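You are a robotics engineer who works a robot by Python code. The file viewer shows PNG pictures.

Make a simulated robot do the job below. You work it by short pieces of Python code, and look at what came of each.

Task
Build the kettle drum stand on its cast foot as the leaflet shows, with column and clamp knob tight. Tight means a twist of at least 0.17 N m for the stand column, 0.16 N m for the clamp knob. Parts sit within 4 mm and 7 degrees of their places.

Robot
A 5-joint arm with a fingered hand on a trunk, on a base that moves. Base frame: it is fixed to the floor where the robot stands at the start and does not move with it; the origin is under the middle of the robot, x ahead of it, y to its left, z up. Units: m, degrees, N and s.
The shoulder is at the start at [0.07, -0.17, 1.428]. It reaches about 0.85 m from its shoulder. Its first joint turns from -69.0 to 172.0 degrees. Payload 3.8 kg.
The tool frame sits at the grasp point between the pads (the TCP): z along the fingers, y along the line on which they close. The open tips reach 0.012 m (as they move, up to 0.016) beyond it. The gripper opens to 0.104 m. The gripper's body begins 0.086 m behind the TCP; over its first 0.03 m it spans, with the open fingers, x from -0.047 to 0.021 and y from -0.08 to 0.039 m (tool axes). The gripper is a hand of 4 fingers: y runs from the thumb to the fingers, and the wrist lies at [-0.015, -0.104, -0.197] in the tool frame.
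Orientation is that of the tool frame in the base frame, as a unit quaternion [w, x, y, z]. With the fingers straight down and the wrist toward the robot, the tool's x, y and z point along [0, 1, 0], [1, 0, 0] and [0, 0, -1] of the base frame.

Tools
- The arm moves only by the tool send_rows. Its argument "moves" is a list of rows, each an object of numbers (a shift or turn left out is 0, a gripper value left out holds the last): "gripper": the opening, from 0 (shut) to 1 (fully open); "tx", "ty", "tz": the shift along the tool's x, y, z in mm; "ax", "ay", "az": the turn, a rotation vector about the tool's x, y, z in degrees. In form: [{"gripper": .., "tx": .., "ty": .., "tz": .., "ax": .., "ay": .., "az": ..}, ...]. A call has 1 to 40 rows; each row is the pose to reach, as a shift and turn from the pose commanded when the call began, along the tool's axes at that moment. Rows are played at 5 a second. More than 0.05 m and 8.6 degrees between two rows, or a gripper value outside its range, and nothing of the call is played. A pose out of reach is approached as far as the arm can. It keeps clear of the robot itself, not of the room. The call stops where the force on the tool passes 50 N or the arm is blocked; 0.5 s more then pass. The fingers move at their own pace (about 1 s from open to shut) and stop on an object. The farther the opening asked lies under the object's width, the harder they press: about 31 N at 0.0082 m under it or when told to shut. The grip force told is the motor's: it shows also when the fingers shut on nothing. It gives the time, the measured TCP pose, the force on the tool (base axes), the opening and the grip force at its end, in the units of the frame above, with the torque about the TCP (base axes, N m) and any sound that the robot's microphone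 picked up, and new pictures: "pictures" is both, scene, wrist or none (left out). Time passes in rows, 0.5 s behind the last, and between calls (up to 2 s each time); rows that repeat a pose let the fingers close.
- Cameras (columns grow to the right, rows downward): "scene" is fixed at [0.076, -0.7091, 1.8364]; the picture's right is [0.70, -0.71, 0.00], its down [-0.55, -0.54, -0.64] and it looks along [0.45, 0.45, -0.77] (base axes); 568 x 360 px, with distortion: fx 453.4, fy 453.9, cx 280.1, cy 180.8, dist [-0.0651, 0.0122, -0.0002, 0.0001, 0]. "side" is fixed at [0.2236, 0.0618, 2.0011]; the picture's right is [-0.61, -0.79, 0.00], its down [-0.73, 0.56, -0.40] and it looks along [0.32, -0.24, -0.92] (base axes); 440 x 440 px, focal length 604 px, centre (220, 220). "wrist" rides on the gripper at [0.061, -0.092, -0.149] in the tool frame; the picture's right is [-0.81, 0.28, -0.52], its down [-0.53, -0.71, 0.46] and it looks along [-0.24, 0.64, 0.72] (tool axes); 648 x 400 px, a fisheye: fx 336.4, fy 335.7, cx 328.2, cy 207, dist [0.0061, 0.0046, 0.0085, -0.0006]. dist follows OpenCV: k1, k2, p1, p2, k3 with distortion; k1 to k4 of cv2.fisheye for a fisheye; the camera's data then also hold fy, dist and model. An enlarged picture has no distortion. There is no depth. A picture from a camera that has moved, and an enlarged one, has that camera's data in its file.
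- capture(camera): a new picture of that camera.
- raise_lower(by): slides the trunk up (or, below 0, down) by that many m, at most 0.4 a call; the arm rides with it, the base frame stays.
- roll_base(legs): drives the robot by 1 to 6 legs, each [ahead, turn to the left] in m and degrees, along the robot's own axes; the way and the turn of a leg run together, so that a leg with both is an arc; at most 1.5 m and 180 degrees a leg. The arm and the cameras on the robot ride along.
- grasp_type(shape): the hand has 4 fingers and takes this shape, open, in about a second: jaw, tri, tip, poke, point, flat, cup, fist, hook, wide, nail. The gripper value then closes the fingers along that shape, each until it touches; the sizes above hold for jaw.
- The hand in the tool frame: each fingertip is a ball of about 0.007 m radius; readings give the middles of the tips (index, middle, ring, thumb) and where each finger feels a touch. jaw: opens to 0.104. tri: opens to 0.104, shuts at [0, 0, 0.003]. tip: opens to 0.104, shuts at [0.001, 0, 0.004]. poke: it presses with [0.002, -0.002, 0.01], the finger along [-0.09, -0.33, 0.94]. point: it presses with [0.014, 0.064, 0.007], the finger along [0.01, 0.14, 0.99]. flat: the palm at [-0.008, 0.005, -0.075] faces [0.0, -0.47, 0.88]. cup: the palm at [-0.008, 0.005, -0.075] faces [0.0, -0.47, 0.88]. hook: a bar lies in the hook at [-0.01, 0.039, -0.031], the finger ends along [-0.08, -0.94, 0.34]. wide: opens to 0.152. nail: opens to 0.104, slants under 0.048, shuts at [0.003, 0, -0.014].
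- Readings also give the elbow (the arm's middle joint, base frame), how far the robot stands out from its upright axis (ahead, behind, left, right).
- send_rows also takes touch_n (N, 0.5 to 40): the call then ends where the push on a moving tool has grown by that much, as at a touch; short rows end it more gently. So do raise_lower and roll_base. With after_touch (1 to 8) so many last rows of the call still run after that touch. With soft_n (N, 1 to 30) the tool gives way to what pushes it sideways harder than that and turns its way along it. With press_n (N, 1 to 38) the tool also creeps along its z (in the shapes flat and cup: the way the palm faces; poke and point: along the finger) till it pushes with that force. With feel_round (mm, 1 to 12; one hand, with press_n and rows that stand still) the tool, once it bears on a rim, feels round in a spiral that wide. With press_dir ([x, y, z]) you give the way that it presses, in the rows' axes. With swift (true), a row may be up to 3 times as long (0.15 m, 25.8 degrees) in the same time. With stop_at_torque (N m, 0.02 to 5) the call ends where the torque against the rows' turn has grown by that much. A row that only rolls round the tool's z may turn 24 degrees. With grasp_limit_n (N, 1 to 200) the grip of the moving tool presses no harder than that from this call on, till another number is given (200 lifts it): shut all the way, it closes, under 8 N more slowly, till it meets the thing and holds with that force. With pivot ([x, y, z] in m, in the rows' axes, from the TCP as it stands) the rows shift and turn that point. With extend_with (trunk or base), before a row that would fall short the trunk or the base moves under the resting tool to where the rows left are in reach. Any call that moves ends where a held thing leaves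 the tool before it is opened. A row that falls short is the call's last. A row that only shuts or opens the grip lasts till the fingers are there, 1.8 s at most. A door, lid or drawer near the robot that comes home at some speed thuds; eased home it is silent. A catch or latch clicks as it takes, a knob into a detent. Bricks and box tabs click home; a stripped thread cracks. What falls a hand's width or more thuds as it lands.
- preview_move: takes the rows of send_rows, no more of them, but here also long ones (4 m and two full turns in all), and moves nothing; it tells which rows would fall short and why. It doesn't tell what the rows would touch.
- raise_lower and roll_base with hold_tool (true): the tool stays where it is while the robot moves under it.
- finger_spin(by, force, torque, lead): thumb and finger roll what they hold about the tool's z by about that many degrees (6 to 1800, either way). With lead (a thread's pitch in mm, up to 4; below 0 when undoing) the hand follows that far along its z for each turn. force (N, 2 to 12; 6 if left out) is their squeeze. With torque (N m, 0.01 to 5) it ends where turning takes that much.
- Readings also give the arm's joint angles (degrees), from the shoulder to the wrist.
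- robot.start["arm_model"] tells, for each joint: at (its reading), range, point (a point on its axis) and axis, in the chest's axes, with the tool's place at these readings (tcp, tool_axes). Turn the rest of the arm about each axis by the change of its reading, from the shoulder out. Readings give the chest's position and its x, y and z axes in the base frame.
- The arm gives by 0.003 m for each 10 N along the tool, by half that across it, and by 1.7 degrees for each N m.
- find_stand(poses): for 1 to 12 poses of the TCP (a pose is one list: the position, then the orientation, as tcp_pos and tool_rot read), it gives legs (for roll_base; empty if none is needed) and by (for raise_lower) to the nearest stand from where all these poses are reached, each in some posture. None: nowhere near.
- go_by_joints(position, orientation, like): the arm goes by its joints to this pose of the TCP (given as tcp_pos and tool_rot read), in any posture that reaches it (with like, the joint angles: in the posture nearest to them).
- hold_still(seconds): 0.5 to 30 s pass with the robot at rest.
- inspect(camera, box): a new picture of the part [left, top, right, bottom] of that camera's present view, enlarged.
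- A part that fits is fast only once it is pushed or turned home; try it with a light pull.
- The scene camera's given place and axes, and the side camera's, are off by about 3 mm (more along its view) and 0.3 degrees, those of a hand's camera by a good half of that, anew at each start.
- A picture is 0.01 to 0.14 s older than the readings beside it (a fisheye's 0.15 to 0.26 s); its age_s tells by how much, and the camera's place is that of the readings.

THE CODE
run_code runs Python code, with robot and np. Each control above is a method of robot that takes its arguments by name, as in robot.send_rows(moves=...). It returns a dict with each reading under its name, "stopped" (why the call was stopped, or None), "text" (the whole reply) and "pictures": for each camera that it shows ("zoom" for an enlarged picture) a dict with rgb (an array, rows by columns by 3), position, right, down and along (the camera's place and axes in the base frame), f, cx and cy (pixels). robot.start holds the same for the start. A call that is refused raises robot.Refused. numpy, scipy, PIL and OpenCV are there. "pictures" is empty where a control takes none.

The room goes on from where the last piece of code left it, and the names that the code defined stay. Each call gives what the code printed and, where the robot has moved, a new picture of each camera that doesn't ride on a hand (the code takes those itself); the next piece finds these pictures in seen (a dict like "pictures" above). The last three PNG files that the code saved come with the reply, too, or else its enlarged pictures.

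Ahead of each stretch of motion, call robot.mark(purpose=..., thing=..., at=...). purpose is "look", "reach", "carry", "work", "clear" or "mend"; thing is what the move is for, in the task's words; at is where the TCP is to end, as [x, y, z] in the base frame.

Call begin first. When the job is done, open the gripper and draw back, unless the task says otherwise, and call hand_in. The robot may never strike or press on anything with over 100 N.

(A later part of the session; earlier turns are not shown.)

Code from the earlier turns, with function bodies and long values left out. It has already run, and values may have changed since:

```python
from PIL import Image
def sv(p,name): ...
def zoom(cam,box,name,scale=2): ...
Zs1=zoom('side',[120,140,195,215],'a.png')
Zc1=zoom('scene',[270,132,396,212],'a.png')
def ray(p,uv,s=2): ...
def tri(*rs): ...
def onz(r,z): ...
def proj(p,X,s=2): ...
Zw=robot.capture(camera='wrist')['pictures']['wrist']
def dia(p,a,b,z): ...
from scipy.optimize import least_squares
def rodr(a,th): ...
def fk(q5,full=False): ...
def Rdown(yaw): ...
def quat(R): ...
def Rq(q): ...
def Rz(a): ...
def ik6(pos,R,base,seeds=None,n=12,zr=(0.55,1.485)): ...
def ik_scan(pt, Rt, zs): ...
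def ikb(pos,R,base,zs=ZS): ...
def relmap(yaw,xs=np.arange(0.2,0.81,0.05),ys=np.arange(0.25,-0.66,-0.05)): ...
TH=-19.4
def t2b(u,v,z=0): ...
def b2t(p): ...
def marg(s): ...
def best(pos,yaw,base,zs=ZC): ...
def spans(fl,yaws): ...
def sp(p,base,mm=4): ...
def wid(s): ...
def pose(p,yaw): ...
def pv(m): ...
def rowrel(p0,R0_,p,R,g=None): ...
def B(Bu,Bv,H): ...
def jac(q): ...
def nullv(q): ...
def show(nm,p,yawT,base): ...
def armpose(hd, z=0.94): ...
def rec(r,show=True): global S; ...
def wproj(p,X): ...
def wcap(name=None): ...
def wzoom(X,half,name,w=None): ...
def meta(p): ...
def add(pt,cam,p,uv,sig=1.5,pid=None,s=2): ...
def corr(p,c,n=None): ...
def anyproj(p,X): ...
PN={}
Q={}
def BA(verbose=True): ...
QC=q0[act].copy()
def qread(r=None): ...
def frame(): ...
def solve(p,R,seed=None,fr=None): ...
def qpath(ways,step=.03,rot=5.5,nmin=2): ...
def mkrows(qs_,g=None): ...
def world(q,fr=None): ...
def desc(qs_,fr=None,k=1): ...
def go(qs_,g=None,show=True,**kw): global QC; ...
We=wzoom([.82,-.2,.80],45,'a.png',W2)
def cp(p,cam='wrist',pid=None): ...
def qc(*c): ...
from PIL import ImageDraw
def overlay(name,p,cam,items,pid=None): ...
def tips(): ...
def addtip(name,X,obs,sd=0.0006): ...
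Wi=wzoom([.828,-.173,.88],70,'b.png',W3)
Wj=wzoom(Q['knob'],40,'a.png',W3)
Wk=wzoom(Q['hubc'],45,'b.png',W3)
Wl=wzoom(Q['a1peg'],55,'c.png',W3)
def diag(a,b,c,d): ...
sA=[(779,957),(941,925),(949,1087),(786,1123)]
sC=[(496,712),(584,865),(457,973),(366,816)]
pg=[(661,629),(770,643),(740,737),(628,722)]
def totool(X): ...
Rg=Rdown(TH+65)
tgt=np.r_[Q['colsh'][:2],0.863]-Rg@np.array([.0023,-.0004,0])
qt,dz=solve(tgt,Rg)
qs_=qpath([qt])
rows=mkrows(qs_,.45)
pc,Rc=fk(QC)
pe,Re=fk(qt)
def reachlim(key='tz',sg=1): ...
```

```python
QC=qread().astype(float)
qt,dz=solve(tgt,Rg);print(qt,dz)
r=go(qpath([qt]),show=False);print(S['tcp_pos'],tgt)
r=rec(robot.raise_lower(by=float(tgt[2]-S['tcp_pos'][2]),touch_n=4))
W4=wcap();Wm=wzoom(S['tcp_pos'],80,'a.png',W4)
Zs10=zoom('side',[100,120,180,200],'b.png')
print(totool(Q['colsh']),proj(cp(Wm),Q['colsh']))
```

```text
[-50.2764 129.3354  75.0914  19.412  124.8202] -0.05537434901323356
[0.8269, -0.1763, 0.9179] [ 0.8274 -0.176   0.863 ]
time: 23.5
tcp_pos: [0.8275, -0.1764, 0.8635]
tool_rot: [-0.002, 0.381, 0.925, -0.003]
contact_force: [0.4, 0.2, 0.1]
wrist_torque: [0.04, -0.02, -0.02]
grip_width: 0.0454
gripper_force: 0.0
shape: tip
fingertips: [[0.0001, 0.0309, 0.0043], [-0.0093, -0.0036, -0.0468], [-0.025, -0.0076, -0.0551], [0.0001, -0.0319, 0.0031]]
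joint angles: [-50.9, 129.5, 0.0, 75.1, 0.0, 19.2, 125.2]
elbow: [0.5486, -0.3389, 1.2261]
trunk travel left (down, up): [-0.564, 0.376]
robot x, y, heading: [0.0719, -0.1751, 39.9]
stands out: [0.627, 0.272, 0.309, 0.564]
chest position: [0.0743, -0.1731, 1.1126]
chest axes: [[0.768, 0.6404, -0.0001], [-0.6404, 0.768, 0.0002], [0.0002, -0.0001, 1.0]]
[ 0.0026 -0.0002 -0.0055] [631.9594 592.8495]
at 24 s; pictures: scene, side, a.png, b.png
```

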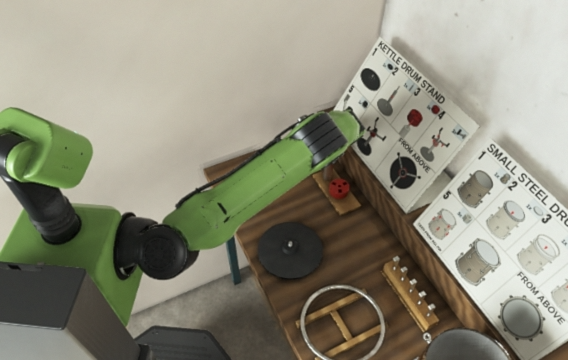

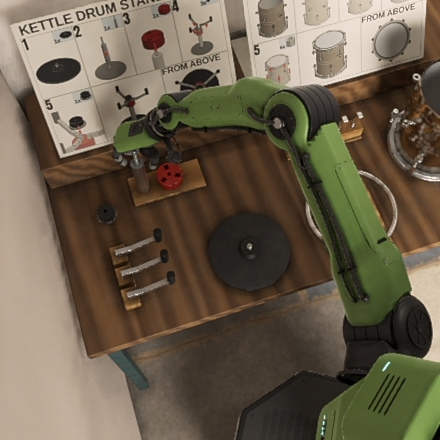

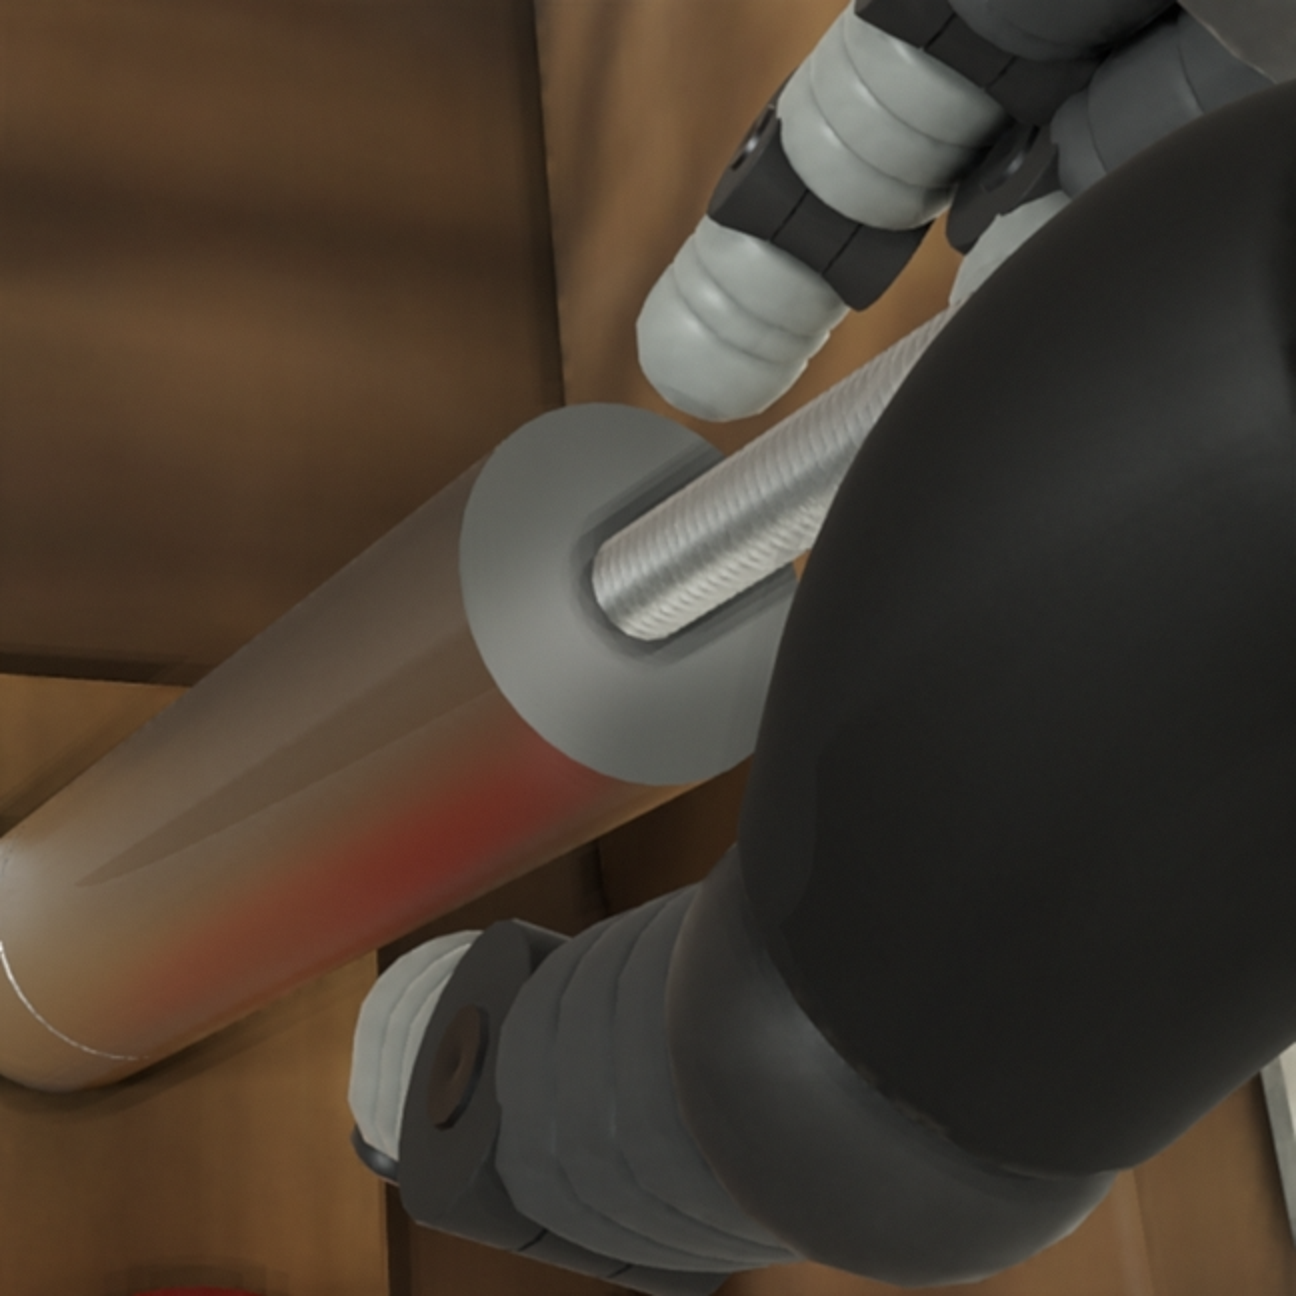

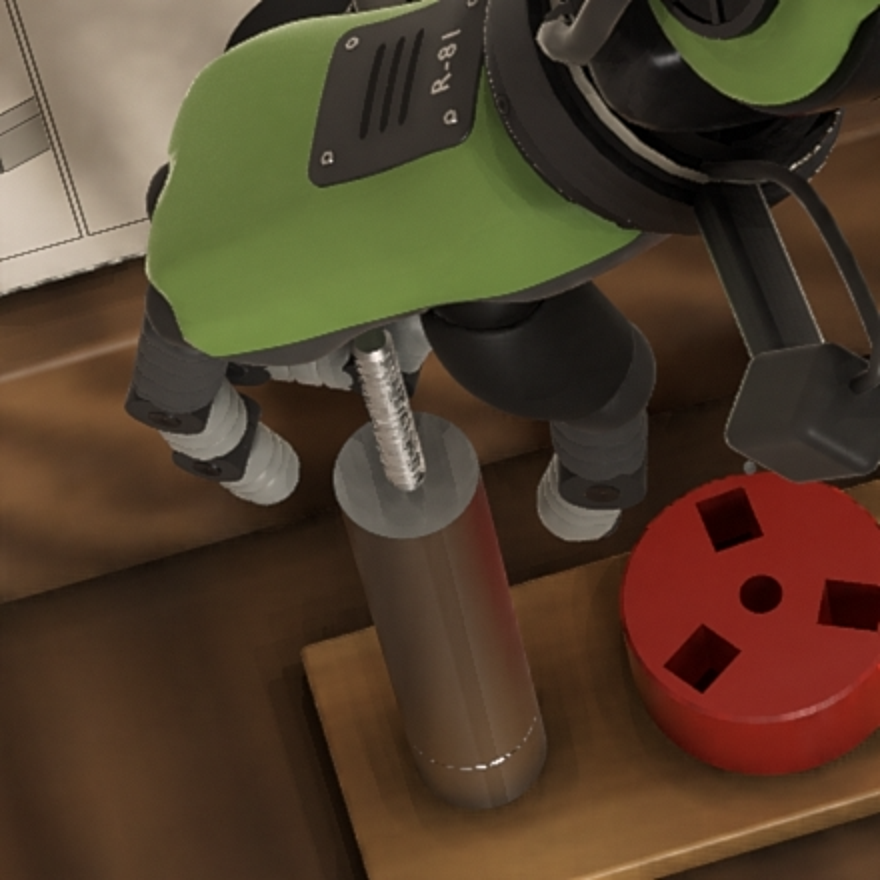

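```python
r=rec(robot.send_rows(moves=[{'gripper':0.0}],grasp_limit_n=20))
Wn=wzoom(S['tcp_pos'],80,'a.png')
Zs11=zoom('side',[100,120,180,200],'b.png')
```

```text
time: 25.2
tcp_pos: [0.8265, -0.1762, 0.8615]
tool_rot: [-0.002, 0.381, 0.925, -0.003]
contact_force: [-0.6, 0.6, -0.4]
mean force: [0.25, 0.15, 0.15]
wrist_torque: [0.03, 0.01, 0.0]
grip_width: 0.0178
gripper_force: 20.3
shape: tip
fingertips: [[0.0029, 0.0148, 0.0044], [-0.0093, -0.0042, -0.0532], [-0.0251, -0.0066, -0.0599], [-0.0032, -0.0197, 0.0034]]
touch: [[0.004, 0.0114, 0.0039], -, -, [-0.0008, -0.0154, 0.002]]
joint angles: [-50.8, 129.5, 0.0, 75.2, 0.0, 19.0, 125.1]
elbow: [0.5474, -0.3423, 1.227]
joints allow a turn about the tool's z of: [0.0, 0.0]
trunk travel left (down, up): [-0.564, 0.376]
robot x, y, heading: [0.0719, -0.1751, 39.9]
stands out: [0.62, 0.272, 0.309, 0.564]
chest position: [0.0746, -0.173, 1.1126]
chest axes: [[0.768, 0.6405, -0.0003], [-0.6405, 0.768, 0.0004], [0.0005, -0.0001, 1.0]]
at 25 s; pictures: scene, side, a.png, b.png
```

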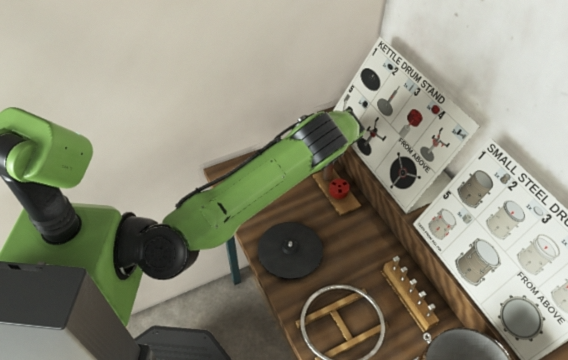

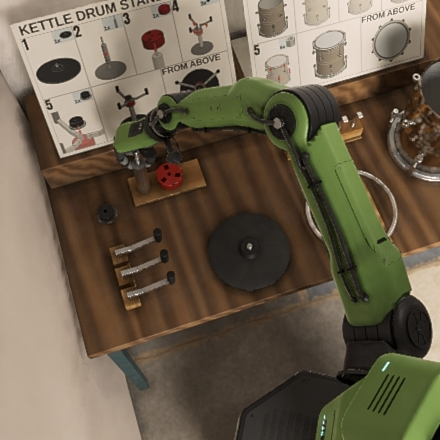

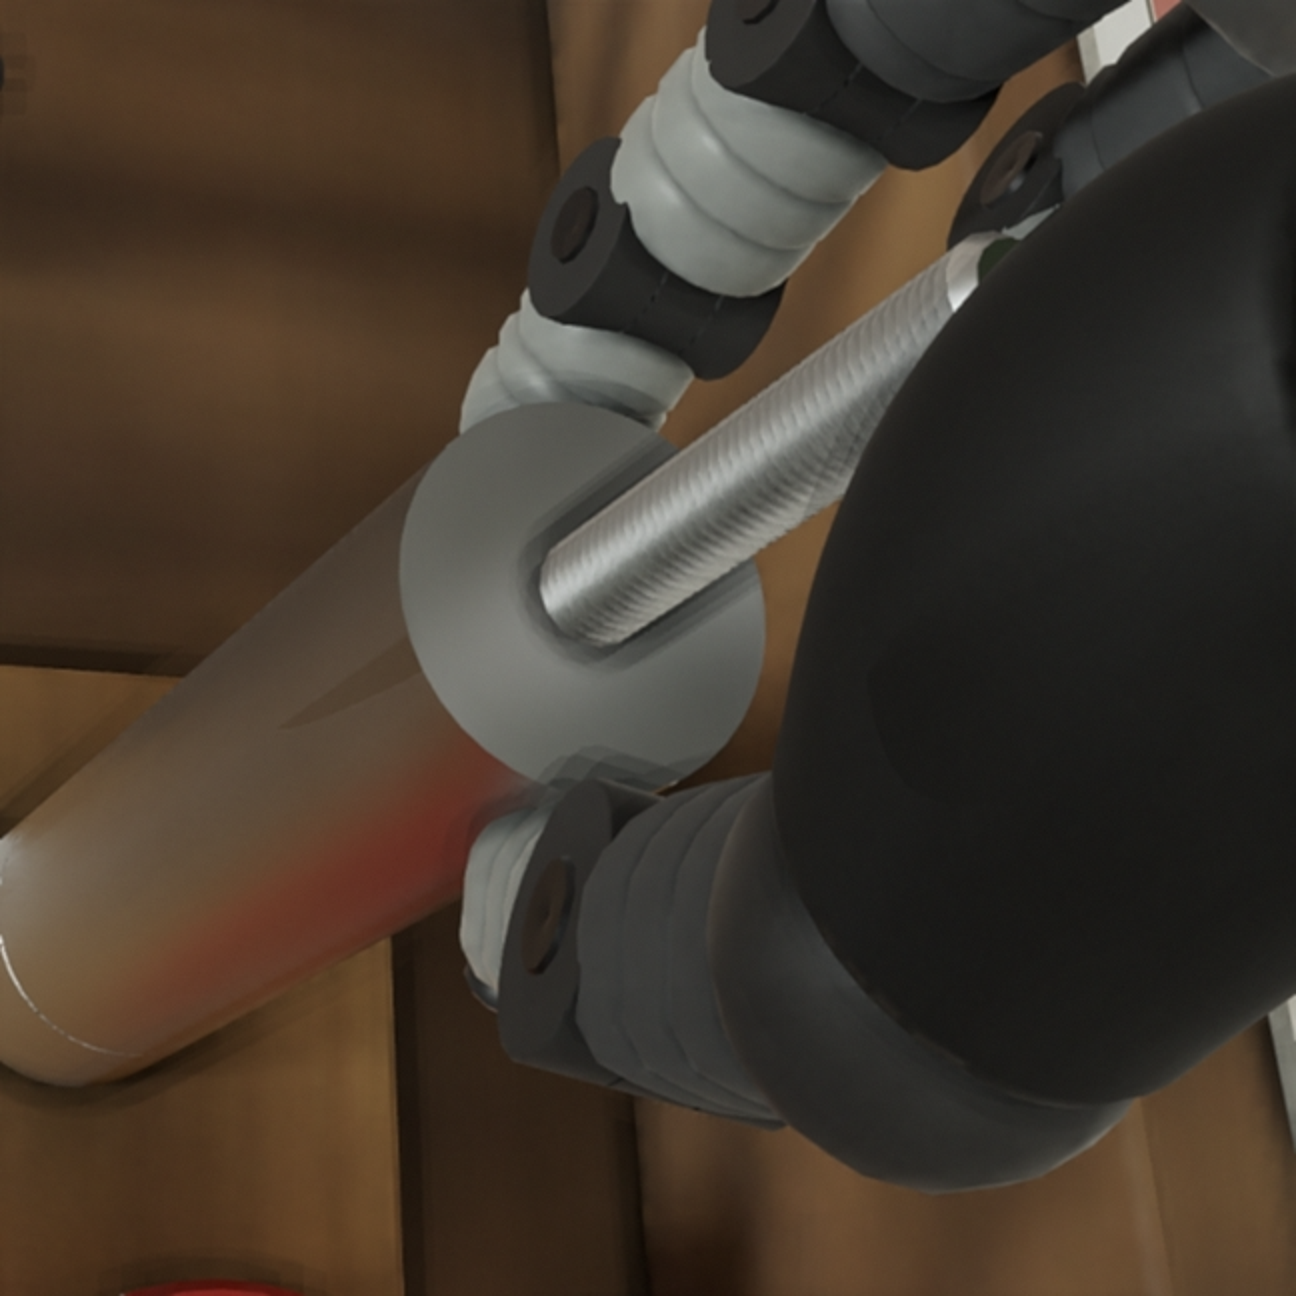

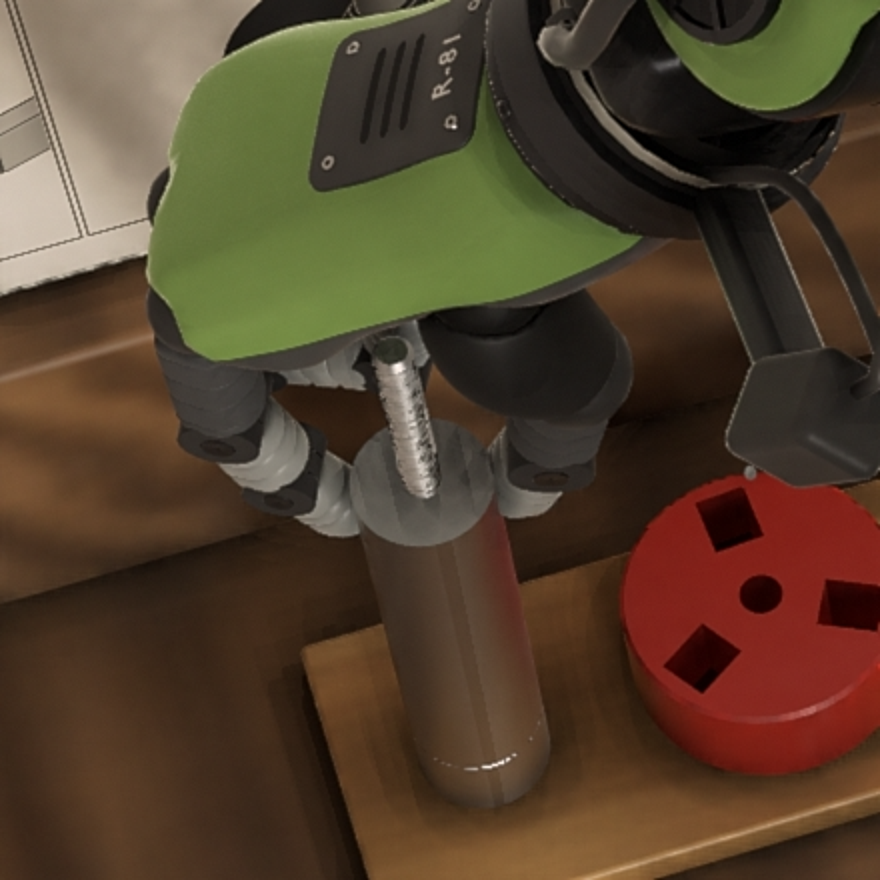

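```python
QC=qread().astype(float)
Rf=Rdown(TH+70)
qf,dz=solve([.5563,-.2716,.8985+.018],Rf,[-55,80,112,-15,70]);print(qf,dz,nullv(qf))
robot.mark(purpose='carry',thing='stand column',at=[.5563,-.2716,.8985])
r=rec(robot.raise_lower(by=float(dz)))
Wo=wzoom(np.array(S['tcp_pos'])-[0,0,.02],95,'a.png')
Zs12=zoom('side',[70,20,170,120],'b.png');Zc12=zoom('scene',[290,10,420,120],'c.png')
```

```text
[-54.6695  79.6892 113.4505 -16.8771  70.9989] 0.2742528298384791 [-0.5758 -0.2995  0.7608  0.5031 -1.5708 -0.0053]
time: 28.8
tcp_pos: [0.8283, -0.1773, 1.1372]
tool_rot: [0.0, 0.377, 0.926, -0.002]
contact_force: [0.3, -0.6, -3.1]
wrist_torque: [-0.01, 0.0, 0.01]
grip_width: 0.0176
gripper_force: 20.5
shape: tip
fingertips: [[-0.0006, 0.0144, 0.0035], [-0.0093, -0.0035, -0.0585], [-0.025, -0.0036, -0.0658], [0.0015, -0.02, 0.0031]]
touch: [[0.0013, 0.0112, 0.0032], -, -, [0.0005, -0.0154, 0.0026]]
joint angles: [-50.5, 129.4, 0.0, 75.3, 0.0, 19.1, 124.7]
elbow: [0.5439, -0.3431, 1.4997]
trunk travel left (down, up): [-0.838, 0.102]
robot x, y, heading: [0.0719, -0.1751, 39.9]
stands out: [0.62, 0.272, 0.309, 0.565]
chest position: [0.0749, -0.1738, 1.3852]
chest axes: [[0.768, 0.6404, -0.0003], [-0.6404, 0.768, 0.0008], [0.0007, -0.0004, 1.0]]
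at 29 s; pictures: scene, side, a.png, b.png, c.png
```

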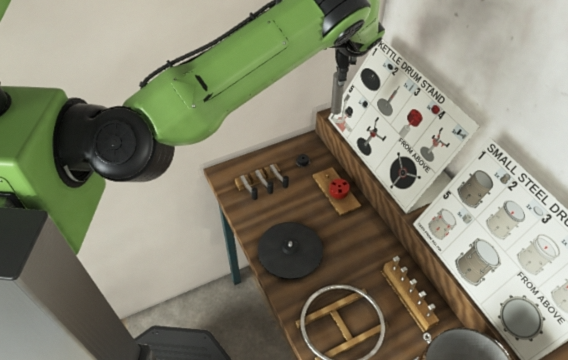

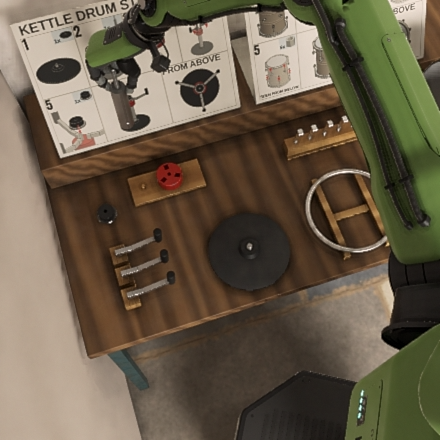

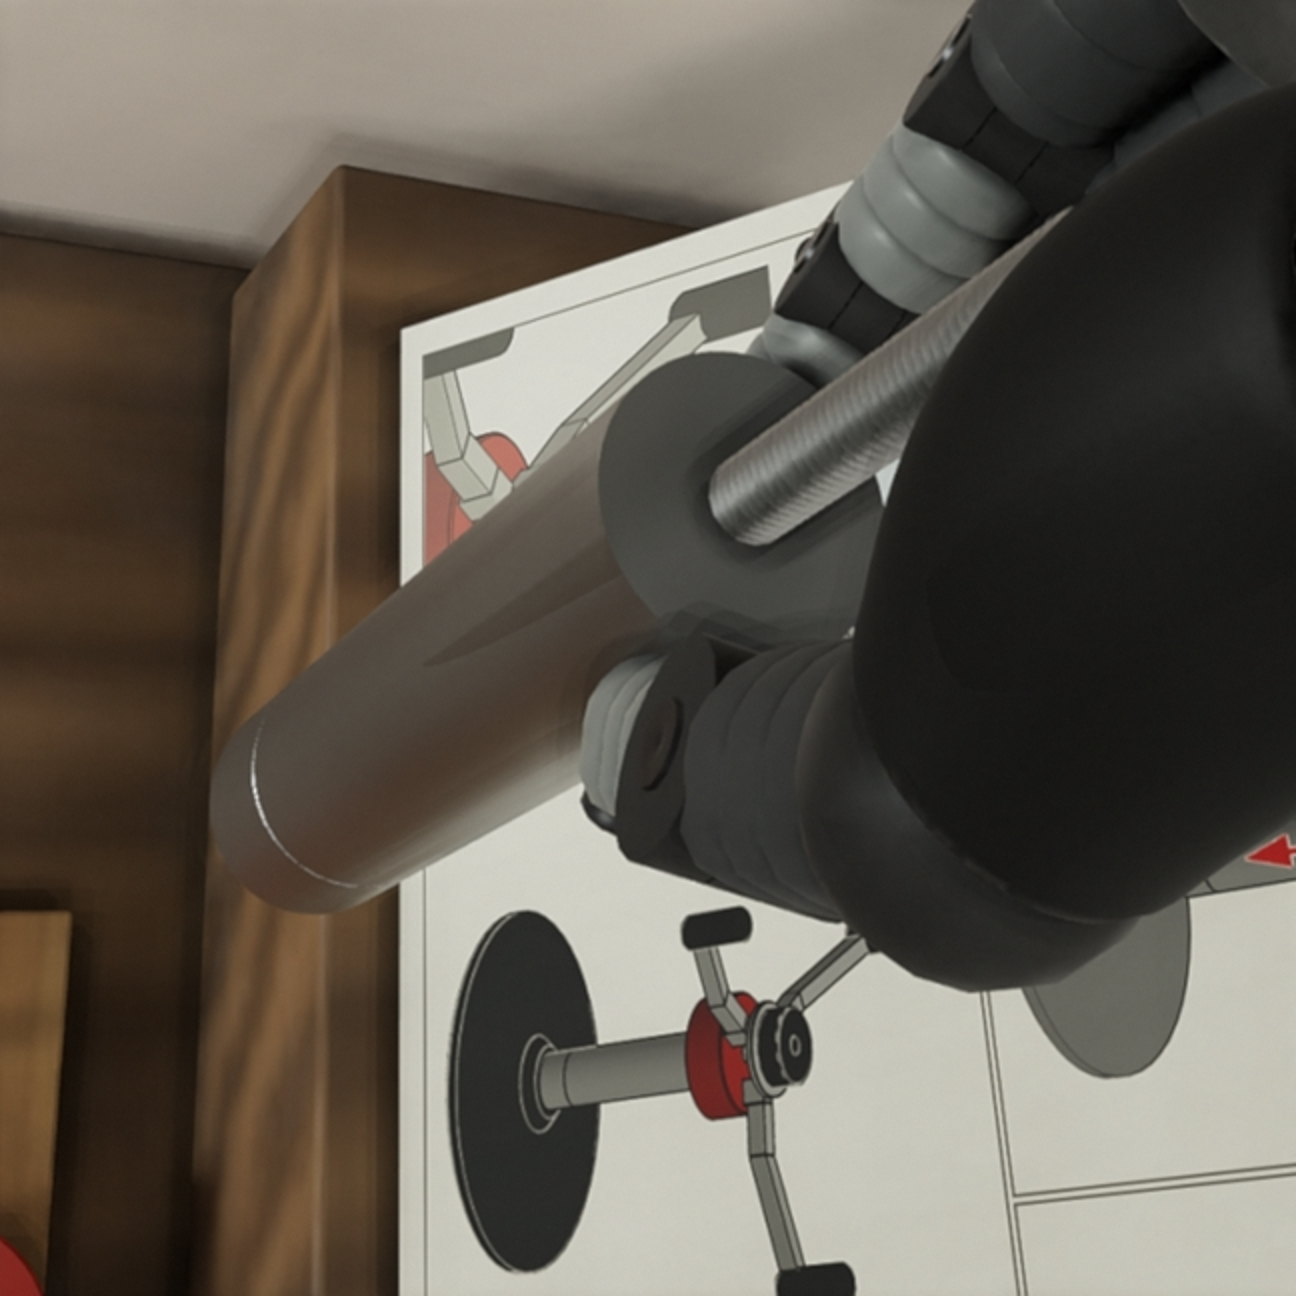

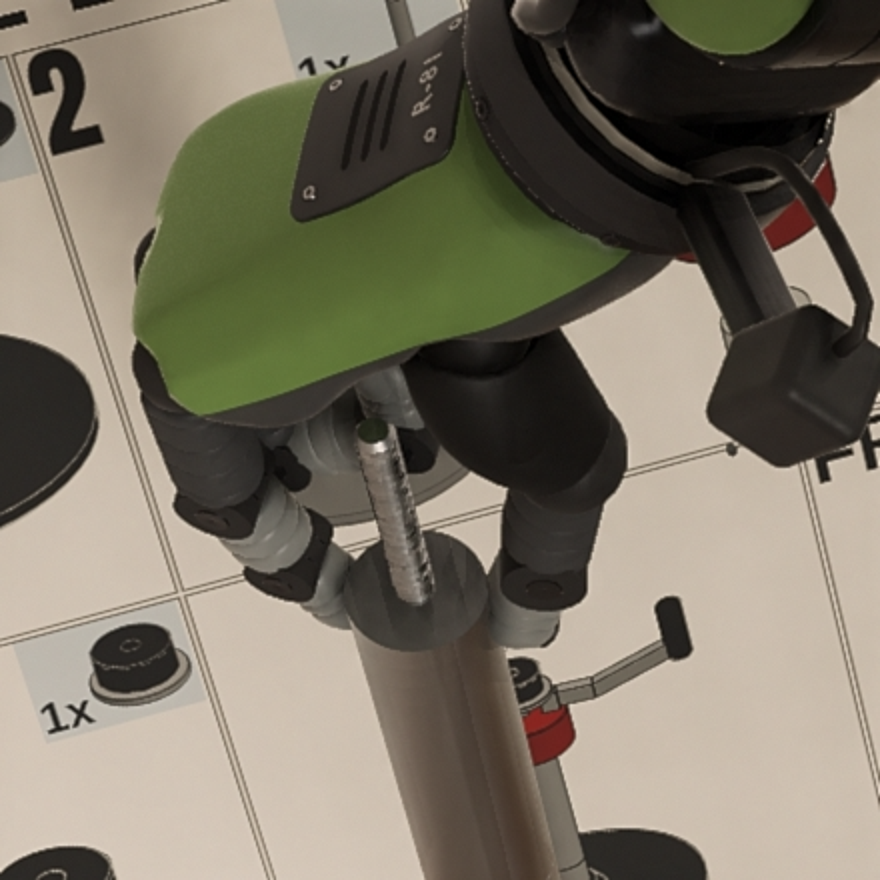

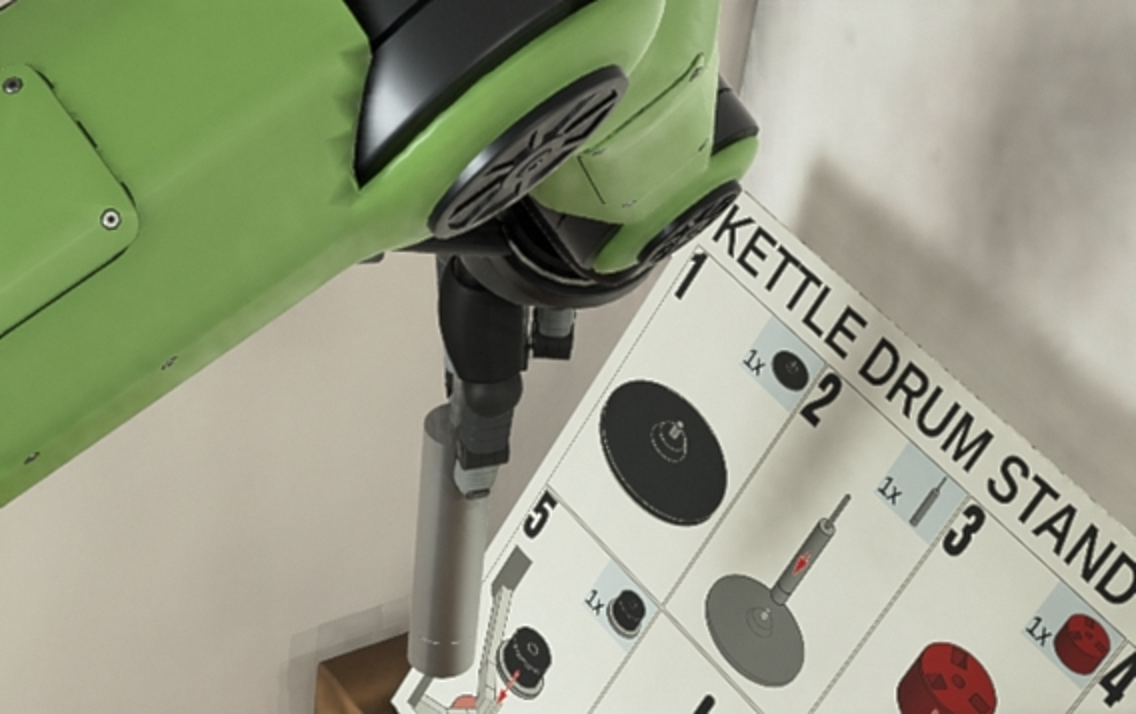

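```python
from scipy import ndimage as ndi
def basis(a):
    a=a/np.linalg.norm(a);e1=np.cross([0,1.,0],a);e1/=np.linalg.norm(e1);return e1,np.cross(a,e1),a
def projN(c,X):
    v=X-c['position'];z=v@c['along'];return np.c_[c['cx']+c['f']*(v@c['right'])/z,c['cy']+c['f']*(v@c['down'])/z]
def circle(C,a,r,cam=None,part='all',n=60):
    e1,e2,a=basis(a)
    if part=='all': t=np.linspace(0,2*np.pi,n,endpoint=False)
    else:
        d=cam['position']-C;ph=np.arctan2(d@e2,d@e1);al=np.arccos(min(1,r/np.hypot(d@e1,d@e2)))
        t=ph+np.linspace(-al,al,n//2)*.95 if part=='near' else ph+np.pi+np.linspace(-(np.pi-al),np.pi-al,n//2)*.95
    X=C+r*(np.cos(t)[:,None]*e1+np.sin(t)[:,None]*e2);T=-np.sin(t)[:,None]*e1+np.cos(t)[:,None]*e2
    return X,T
def silh(C,a,r,h0,h1,cam,n=25):
    e1,e2,a=basis(a);d=cam['position']-C;ph=np.arctan2(d@e2,d@e1);al=np.arccos(min(1,r/np.hypot(d@e1,d@e2)))
    X=np.vstack([C+r*(np.cos(ph+s*al)*e1+np.sin(ph+s*al)*e2)+np.linspace(h0,h1,n)[:,None]*a for s in(1,-1)])
    return X,np.tile(a,(2*n,1))
def seg(A,B_,n=12,m=.12):
    t=np.linspace(m,1-m,n)[:,None];return A+(B_-A)*t,np.tile((B_-A)/np.linalg.norm(B_-A),(n,1))
def cat(L): return np.vstack([l[0] for l in L]),np.vstack([l[1] for l in L])
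def efit(model,x0,views,prior,ranges=(8,5,3,2),names=None,thr=2.5):
    # model(x,cam,i)->(X,T); views: list of corrected pictures; prior: sigma for each x
    x=np.array(x0,float);x0=np.array(x0,float);ims=[ndi.gaussian_filter(v['rgb'].astype(float),(.8,.8,0)) for v in views]
    for R_ in ranges:
        M=[]
        for i,v in enumerate(views):
            X,T=model(x,v,i);u=projN(v,X);t=projN(v,X+T*1e-4)-u;t/=np.linalg.norm(t,axis=1)[:,None];n=np.c_[-t[:,1],t[:,0]]
            s=np.arange(-R_-1,R_+1.01,.25);g=0
            for w in (-2,-1,0,1,2):
                pp=u[:,None,:]+n[:,None,:]*s[None,:,None]+t[:,None,:]*w-.5
                g=g+np.stack([ndi.map_coordinates(ims[i][...,c],[pp[...,1],pp[...,0]],order=1,mode='nearest') for c in range(3)],-1)/5
            G=np.linalg.norm(g[:,8:]-g[:,:-8],axis=2)/2;ss=s[4:-4];j=G.argmax(1);H,W=ims[i].shape[:2]
            ok=(G.max(1)>thr)&(j>0)&(j<len(ss)-1)&(u[:,0]>3)&(u[:,0]<W-3)&(u[:,1]>3)&(u[:,1]<H-3)
            M.append((u+n*ss[j][:,None],n,ok))
        def f(y): return np.concatenate([(((projN(v,model(y,v,i)[0])-M[i][0])*M[i][1]).sum(1))[M[i][2]]/.5 for i,v in enumerate(views)])
        def ff(y):
            r=f(y);return np.r_[np.sign(r)*np.sqrt(np.log1p((r/1.2)**2))*1.2,(y-x0)/prior]
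        s=least_squares(ff,x);x=s.x
    r=f(x);sd=np.sqrt(np.diag(np.linalg.inv(s.jac.T@s.jac)))
    if names:
        for i,v in enumerate(views):
            if i>=len(names): break
            im=Image.fromarray(v['rgb']);im=im.resize((im.width*2,im.height*2),Image.BICUBIC);d=ImageDraw.Draw(im);u=projN(v,model(x,v,i)[0]);e=np.abs(((u-M[i][0])*M[i][1]).sum(1))
            for p,o,ee in zip(u*2,M[i][2],e): d.ellipse([p[0]-2,p[1]-2,p[0]+2,p[1]+2],fill=(0,255,0) if o and ee<1 else (255,0,255))
            im.save(names[i])
    print('fit',np.round(x,2),'sd',np.round(sd,2),'inliers',int((np.abs(r)<2).sum()),'of',len(r))
    return x
def axis_(x): return np.array([np.tan(np.radians(x[0])),np.tan(np.radians(x[1])),1.])
# first the column as it stood on its board: size
def colmodel0(x,c,i):
    C=x[:3]/1000;a=np.array([0,0,1.]);r=x[3]/1000;L=x[4]/1000
    return cat([circle(C,a,r),silh(C,a,r,-L+.005,-.005,c),circle(C-a*L,a,r,c,'near'),silh(C,a,x[5]/1000,.004,.046,c,10)])
V0=[cp(Wi,'wrist',3),cp(Zs1,'side'),cp(Zc1,'scene'),cp(We,'wrist',2)]
xc0=efit(colmodel0,np.r_[Q['colsh']*1000,14,122,3.9],V0,np.array([3,3,3,1,5,.5]),names=['a.png','b.png','c.png'])
```

```text
fit [ 825.47 -174.65  869.83   14.03  119.45    3.95] sd [0.03 0.01 0.06 0.01 0.1  0.01] inliers 549 of 590
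at 29 s; pictures: a.png, b.png, c.png
```

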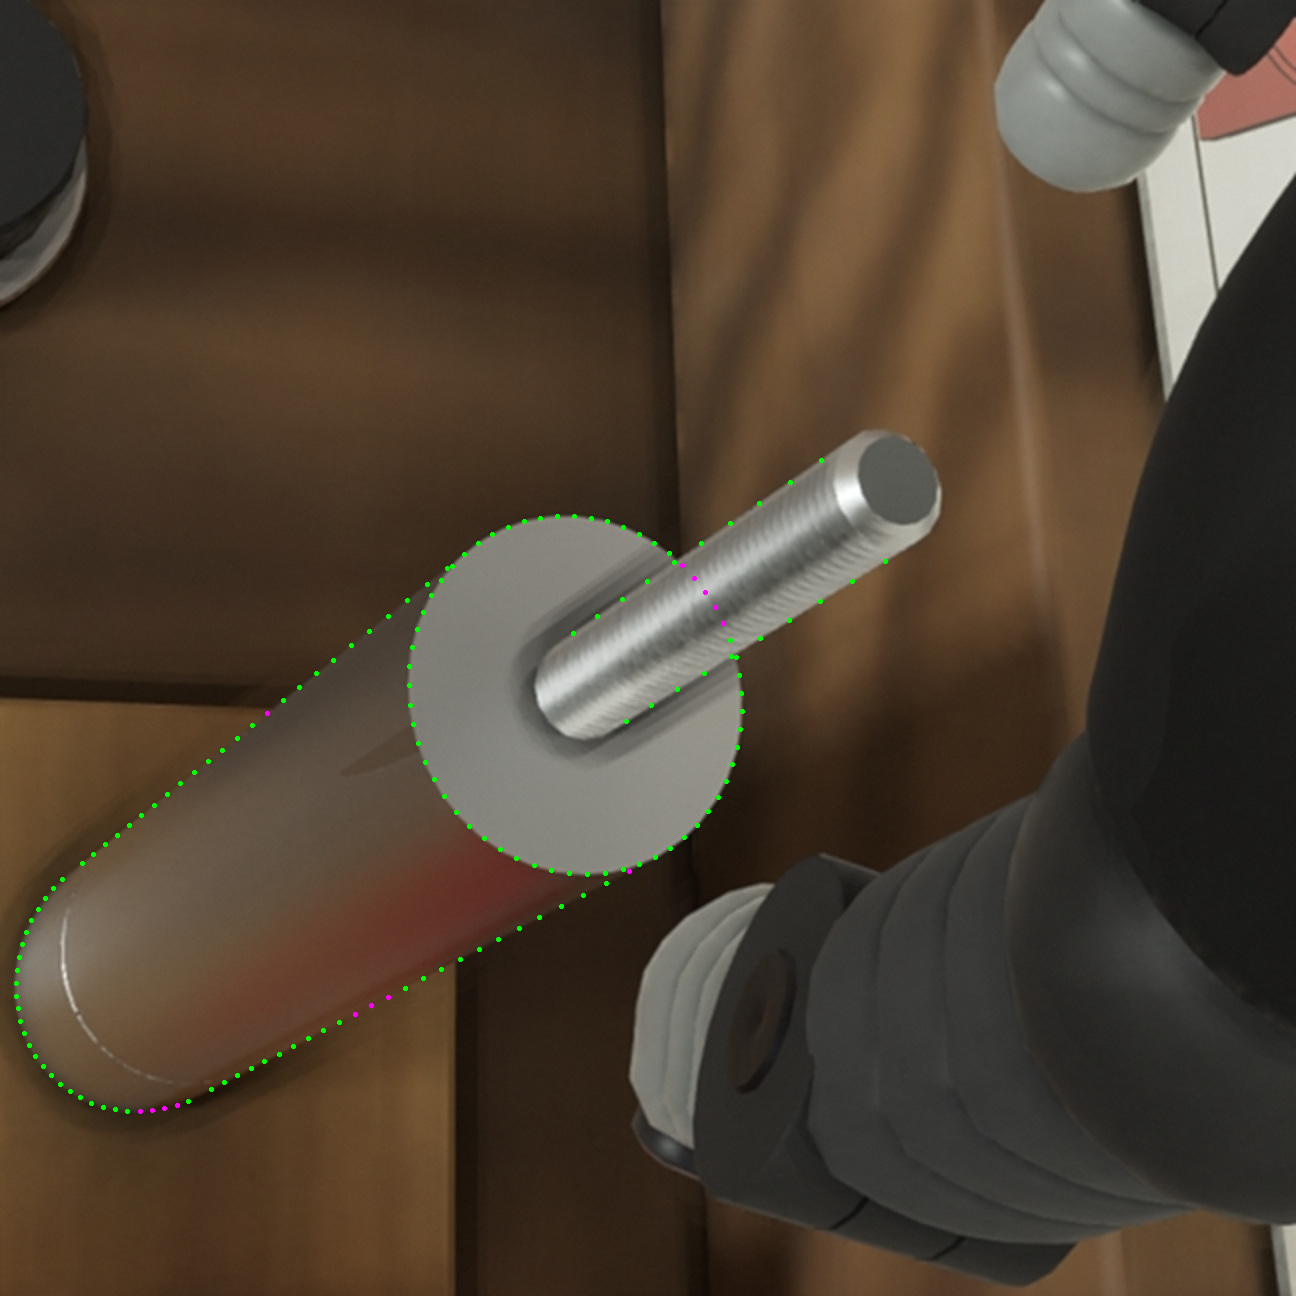

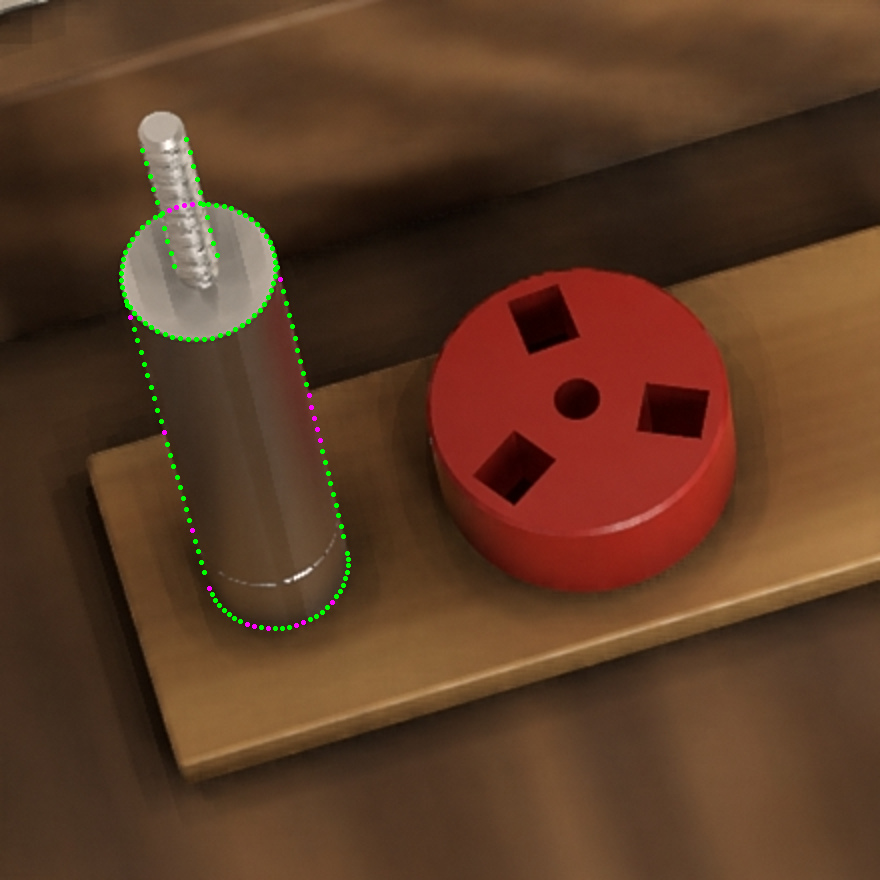

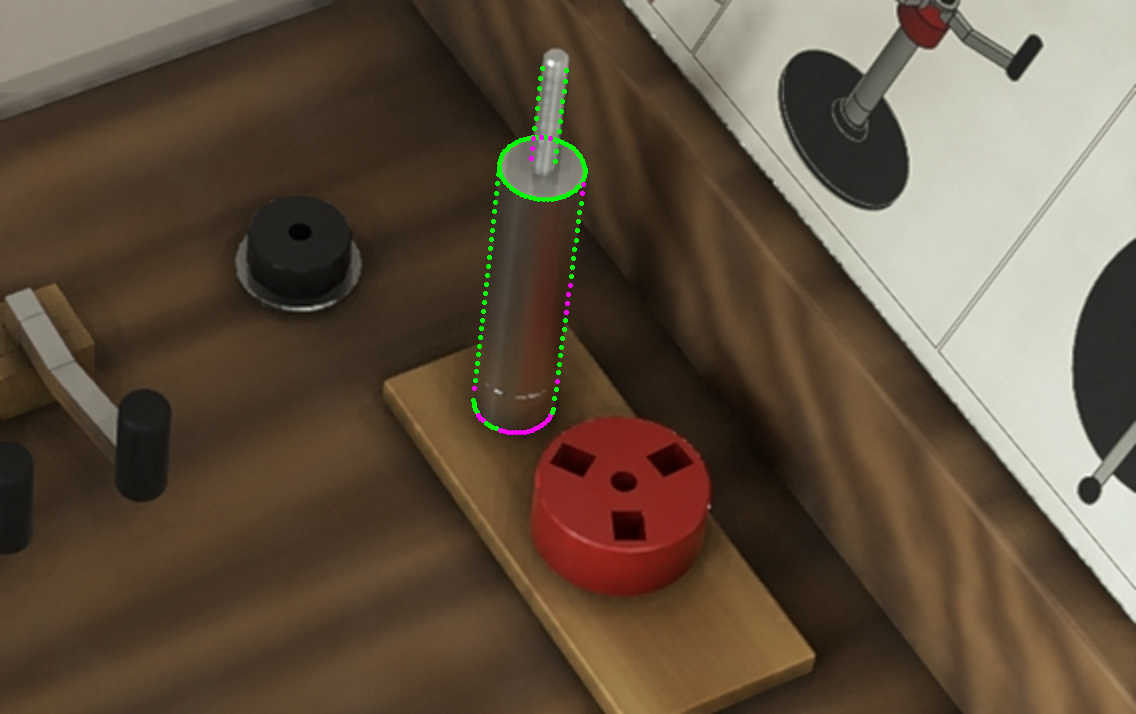

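```python
def colmodel(x,c,i):
    C=x[:3]/1000;a=axis_(x[3:5]);a=a/np.linalg.norm(a);r=.014;L=.1197
    return cat([circle(C,a,r),silh(C,a,r,-L+.005,-.005,c),circle(C-a*L,a,r,c,'near'),silh(C,a,.00395,.004,.046,c,10)])
def toolR(): 
    w=wcap();Rc=np.array([w['right'],w['down'],w['along']]).T;return Rc@RC0.T
RC0=Rdown(0).T@np.array([Zw['right'],Zw['down'],Zw['along']]).T
def toworld(t): return np.array(S['tcp_pos'])+toolR()@np.array(t)
def totool(X): return toolR().T@(np.array(X)-np.array(S['tcp_pos']))
C=toworld([.003,-.0025,-.0075])
x0=np.r_[C*1000,0,0]
x1=efit(colmodel,x0,[cp(Wo)],np.array([4,4,4,3,3]),ranges=(20,14,8,5,3,2))
def rep(x):
    C=x[:3]/1000;a=axis_(x[3:5]);a/=np.linalg.norm(a);print('shoulder',totool(C)*1000,'bottom',totool(C-a*.1197)*1000,'world',C-a*.1197)
rep(x1)
x2=efit(colmodel,x1,[cp(Wo),cp(Zs12,'side'),cp(Zc12,'scene')],np.array([4,4,4,3,3]),names=['a.png','b.png','c.png']);rep(x2)
```

```text
fit [ 824.06 -175.34 1144.34   -1.81    0.76] sd [0.1  0.03 0.15 0.03 0.02] inliers 113 of 120
shoulder [ 4.395  -1.5829 -7.1443] bottom [  0.7239   0.3375 112.4782] world [ 0.8278 -0.1769  1.0247]
fit [ 823.91 -175.38 1144.55   -1.83    0.73] sd [0.05 0.02 0.07 0.02 0.01] inliers 221 of 297
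shoulder [ 4.4769 -1.712  -7.3476] bottom [  0.8099   0.2694 112.274 ] world [ 0.8277 -0.1769  1.0249]
at 29 s; pictures: a.png, b.png, c.png
```

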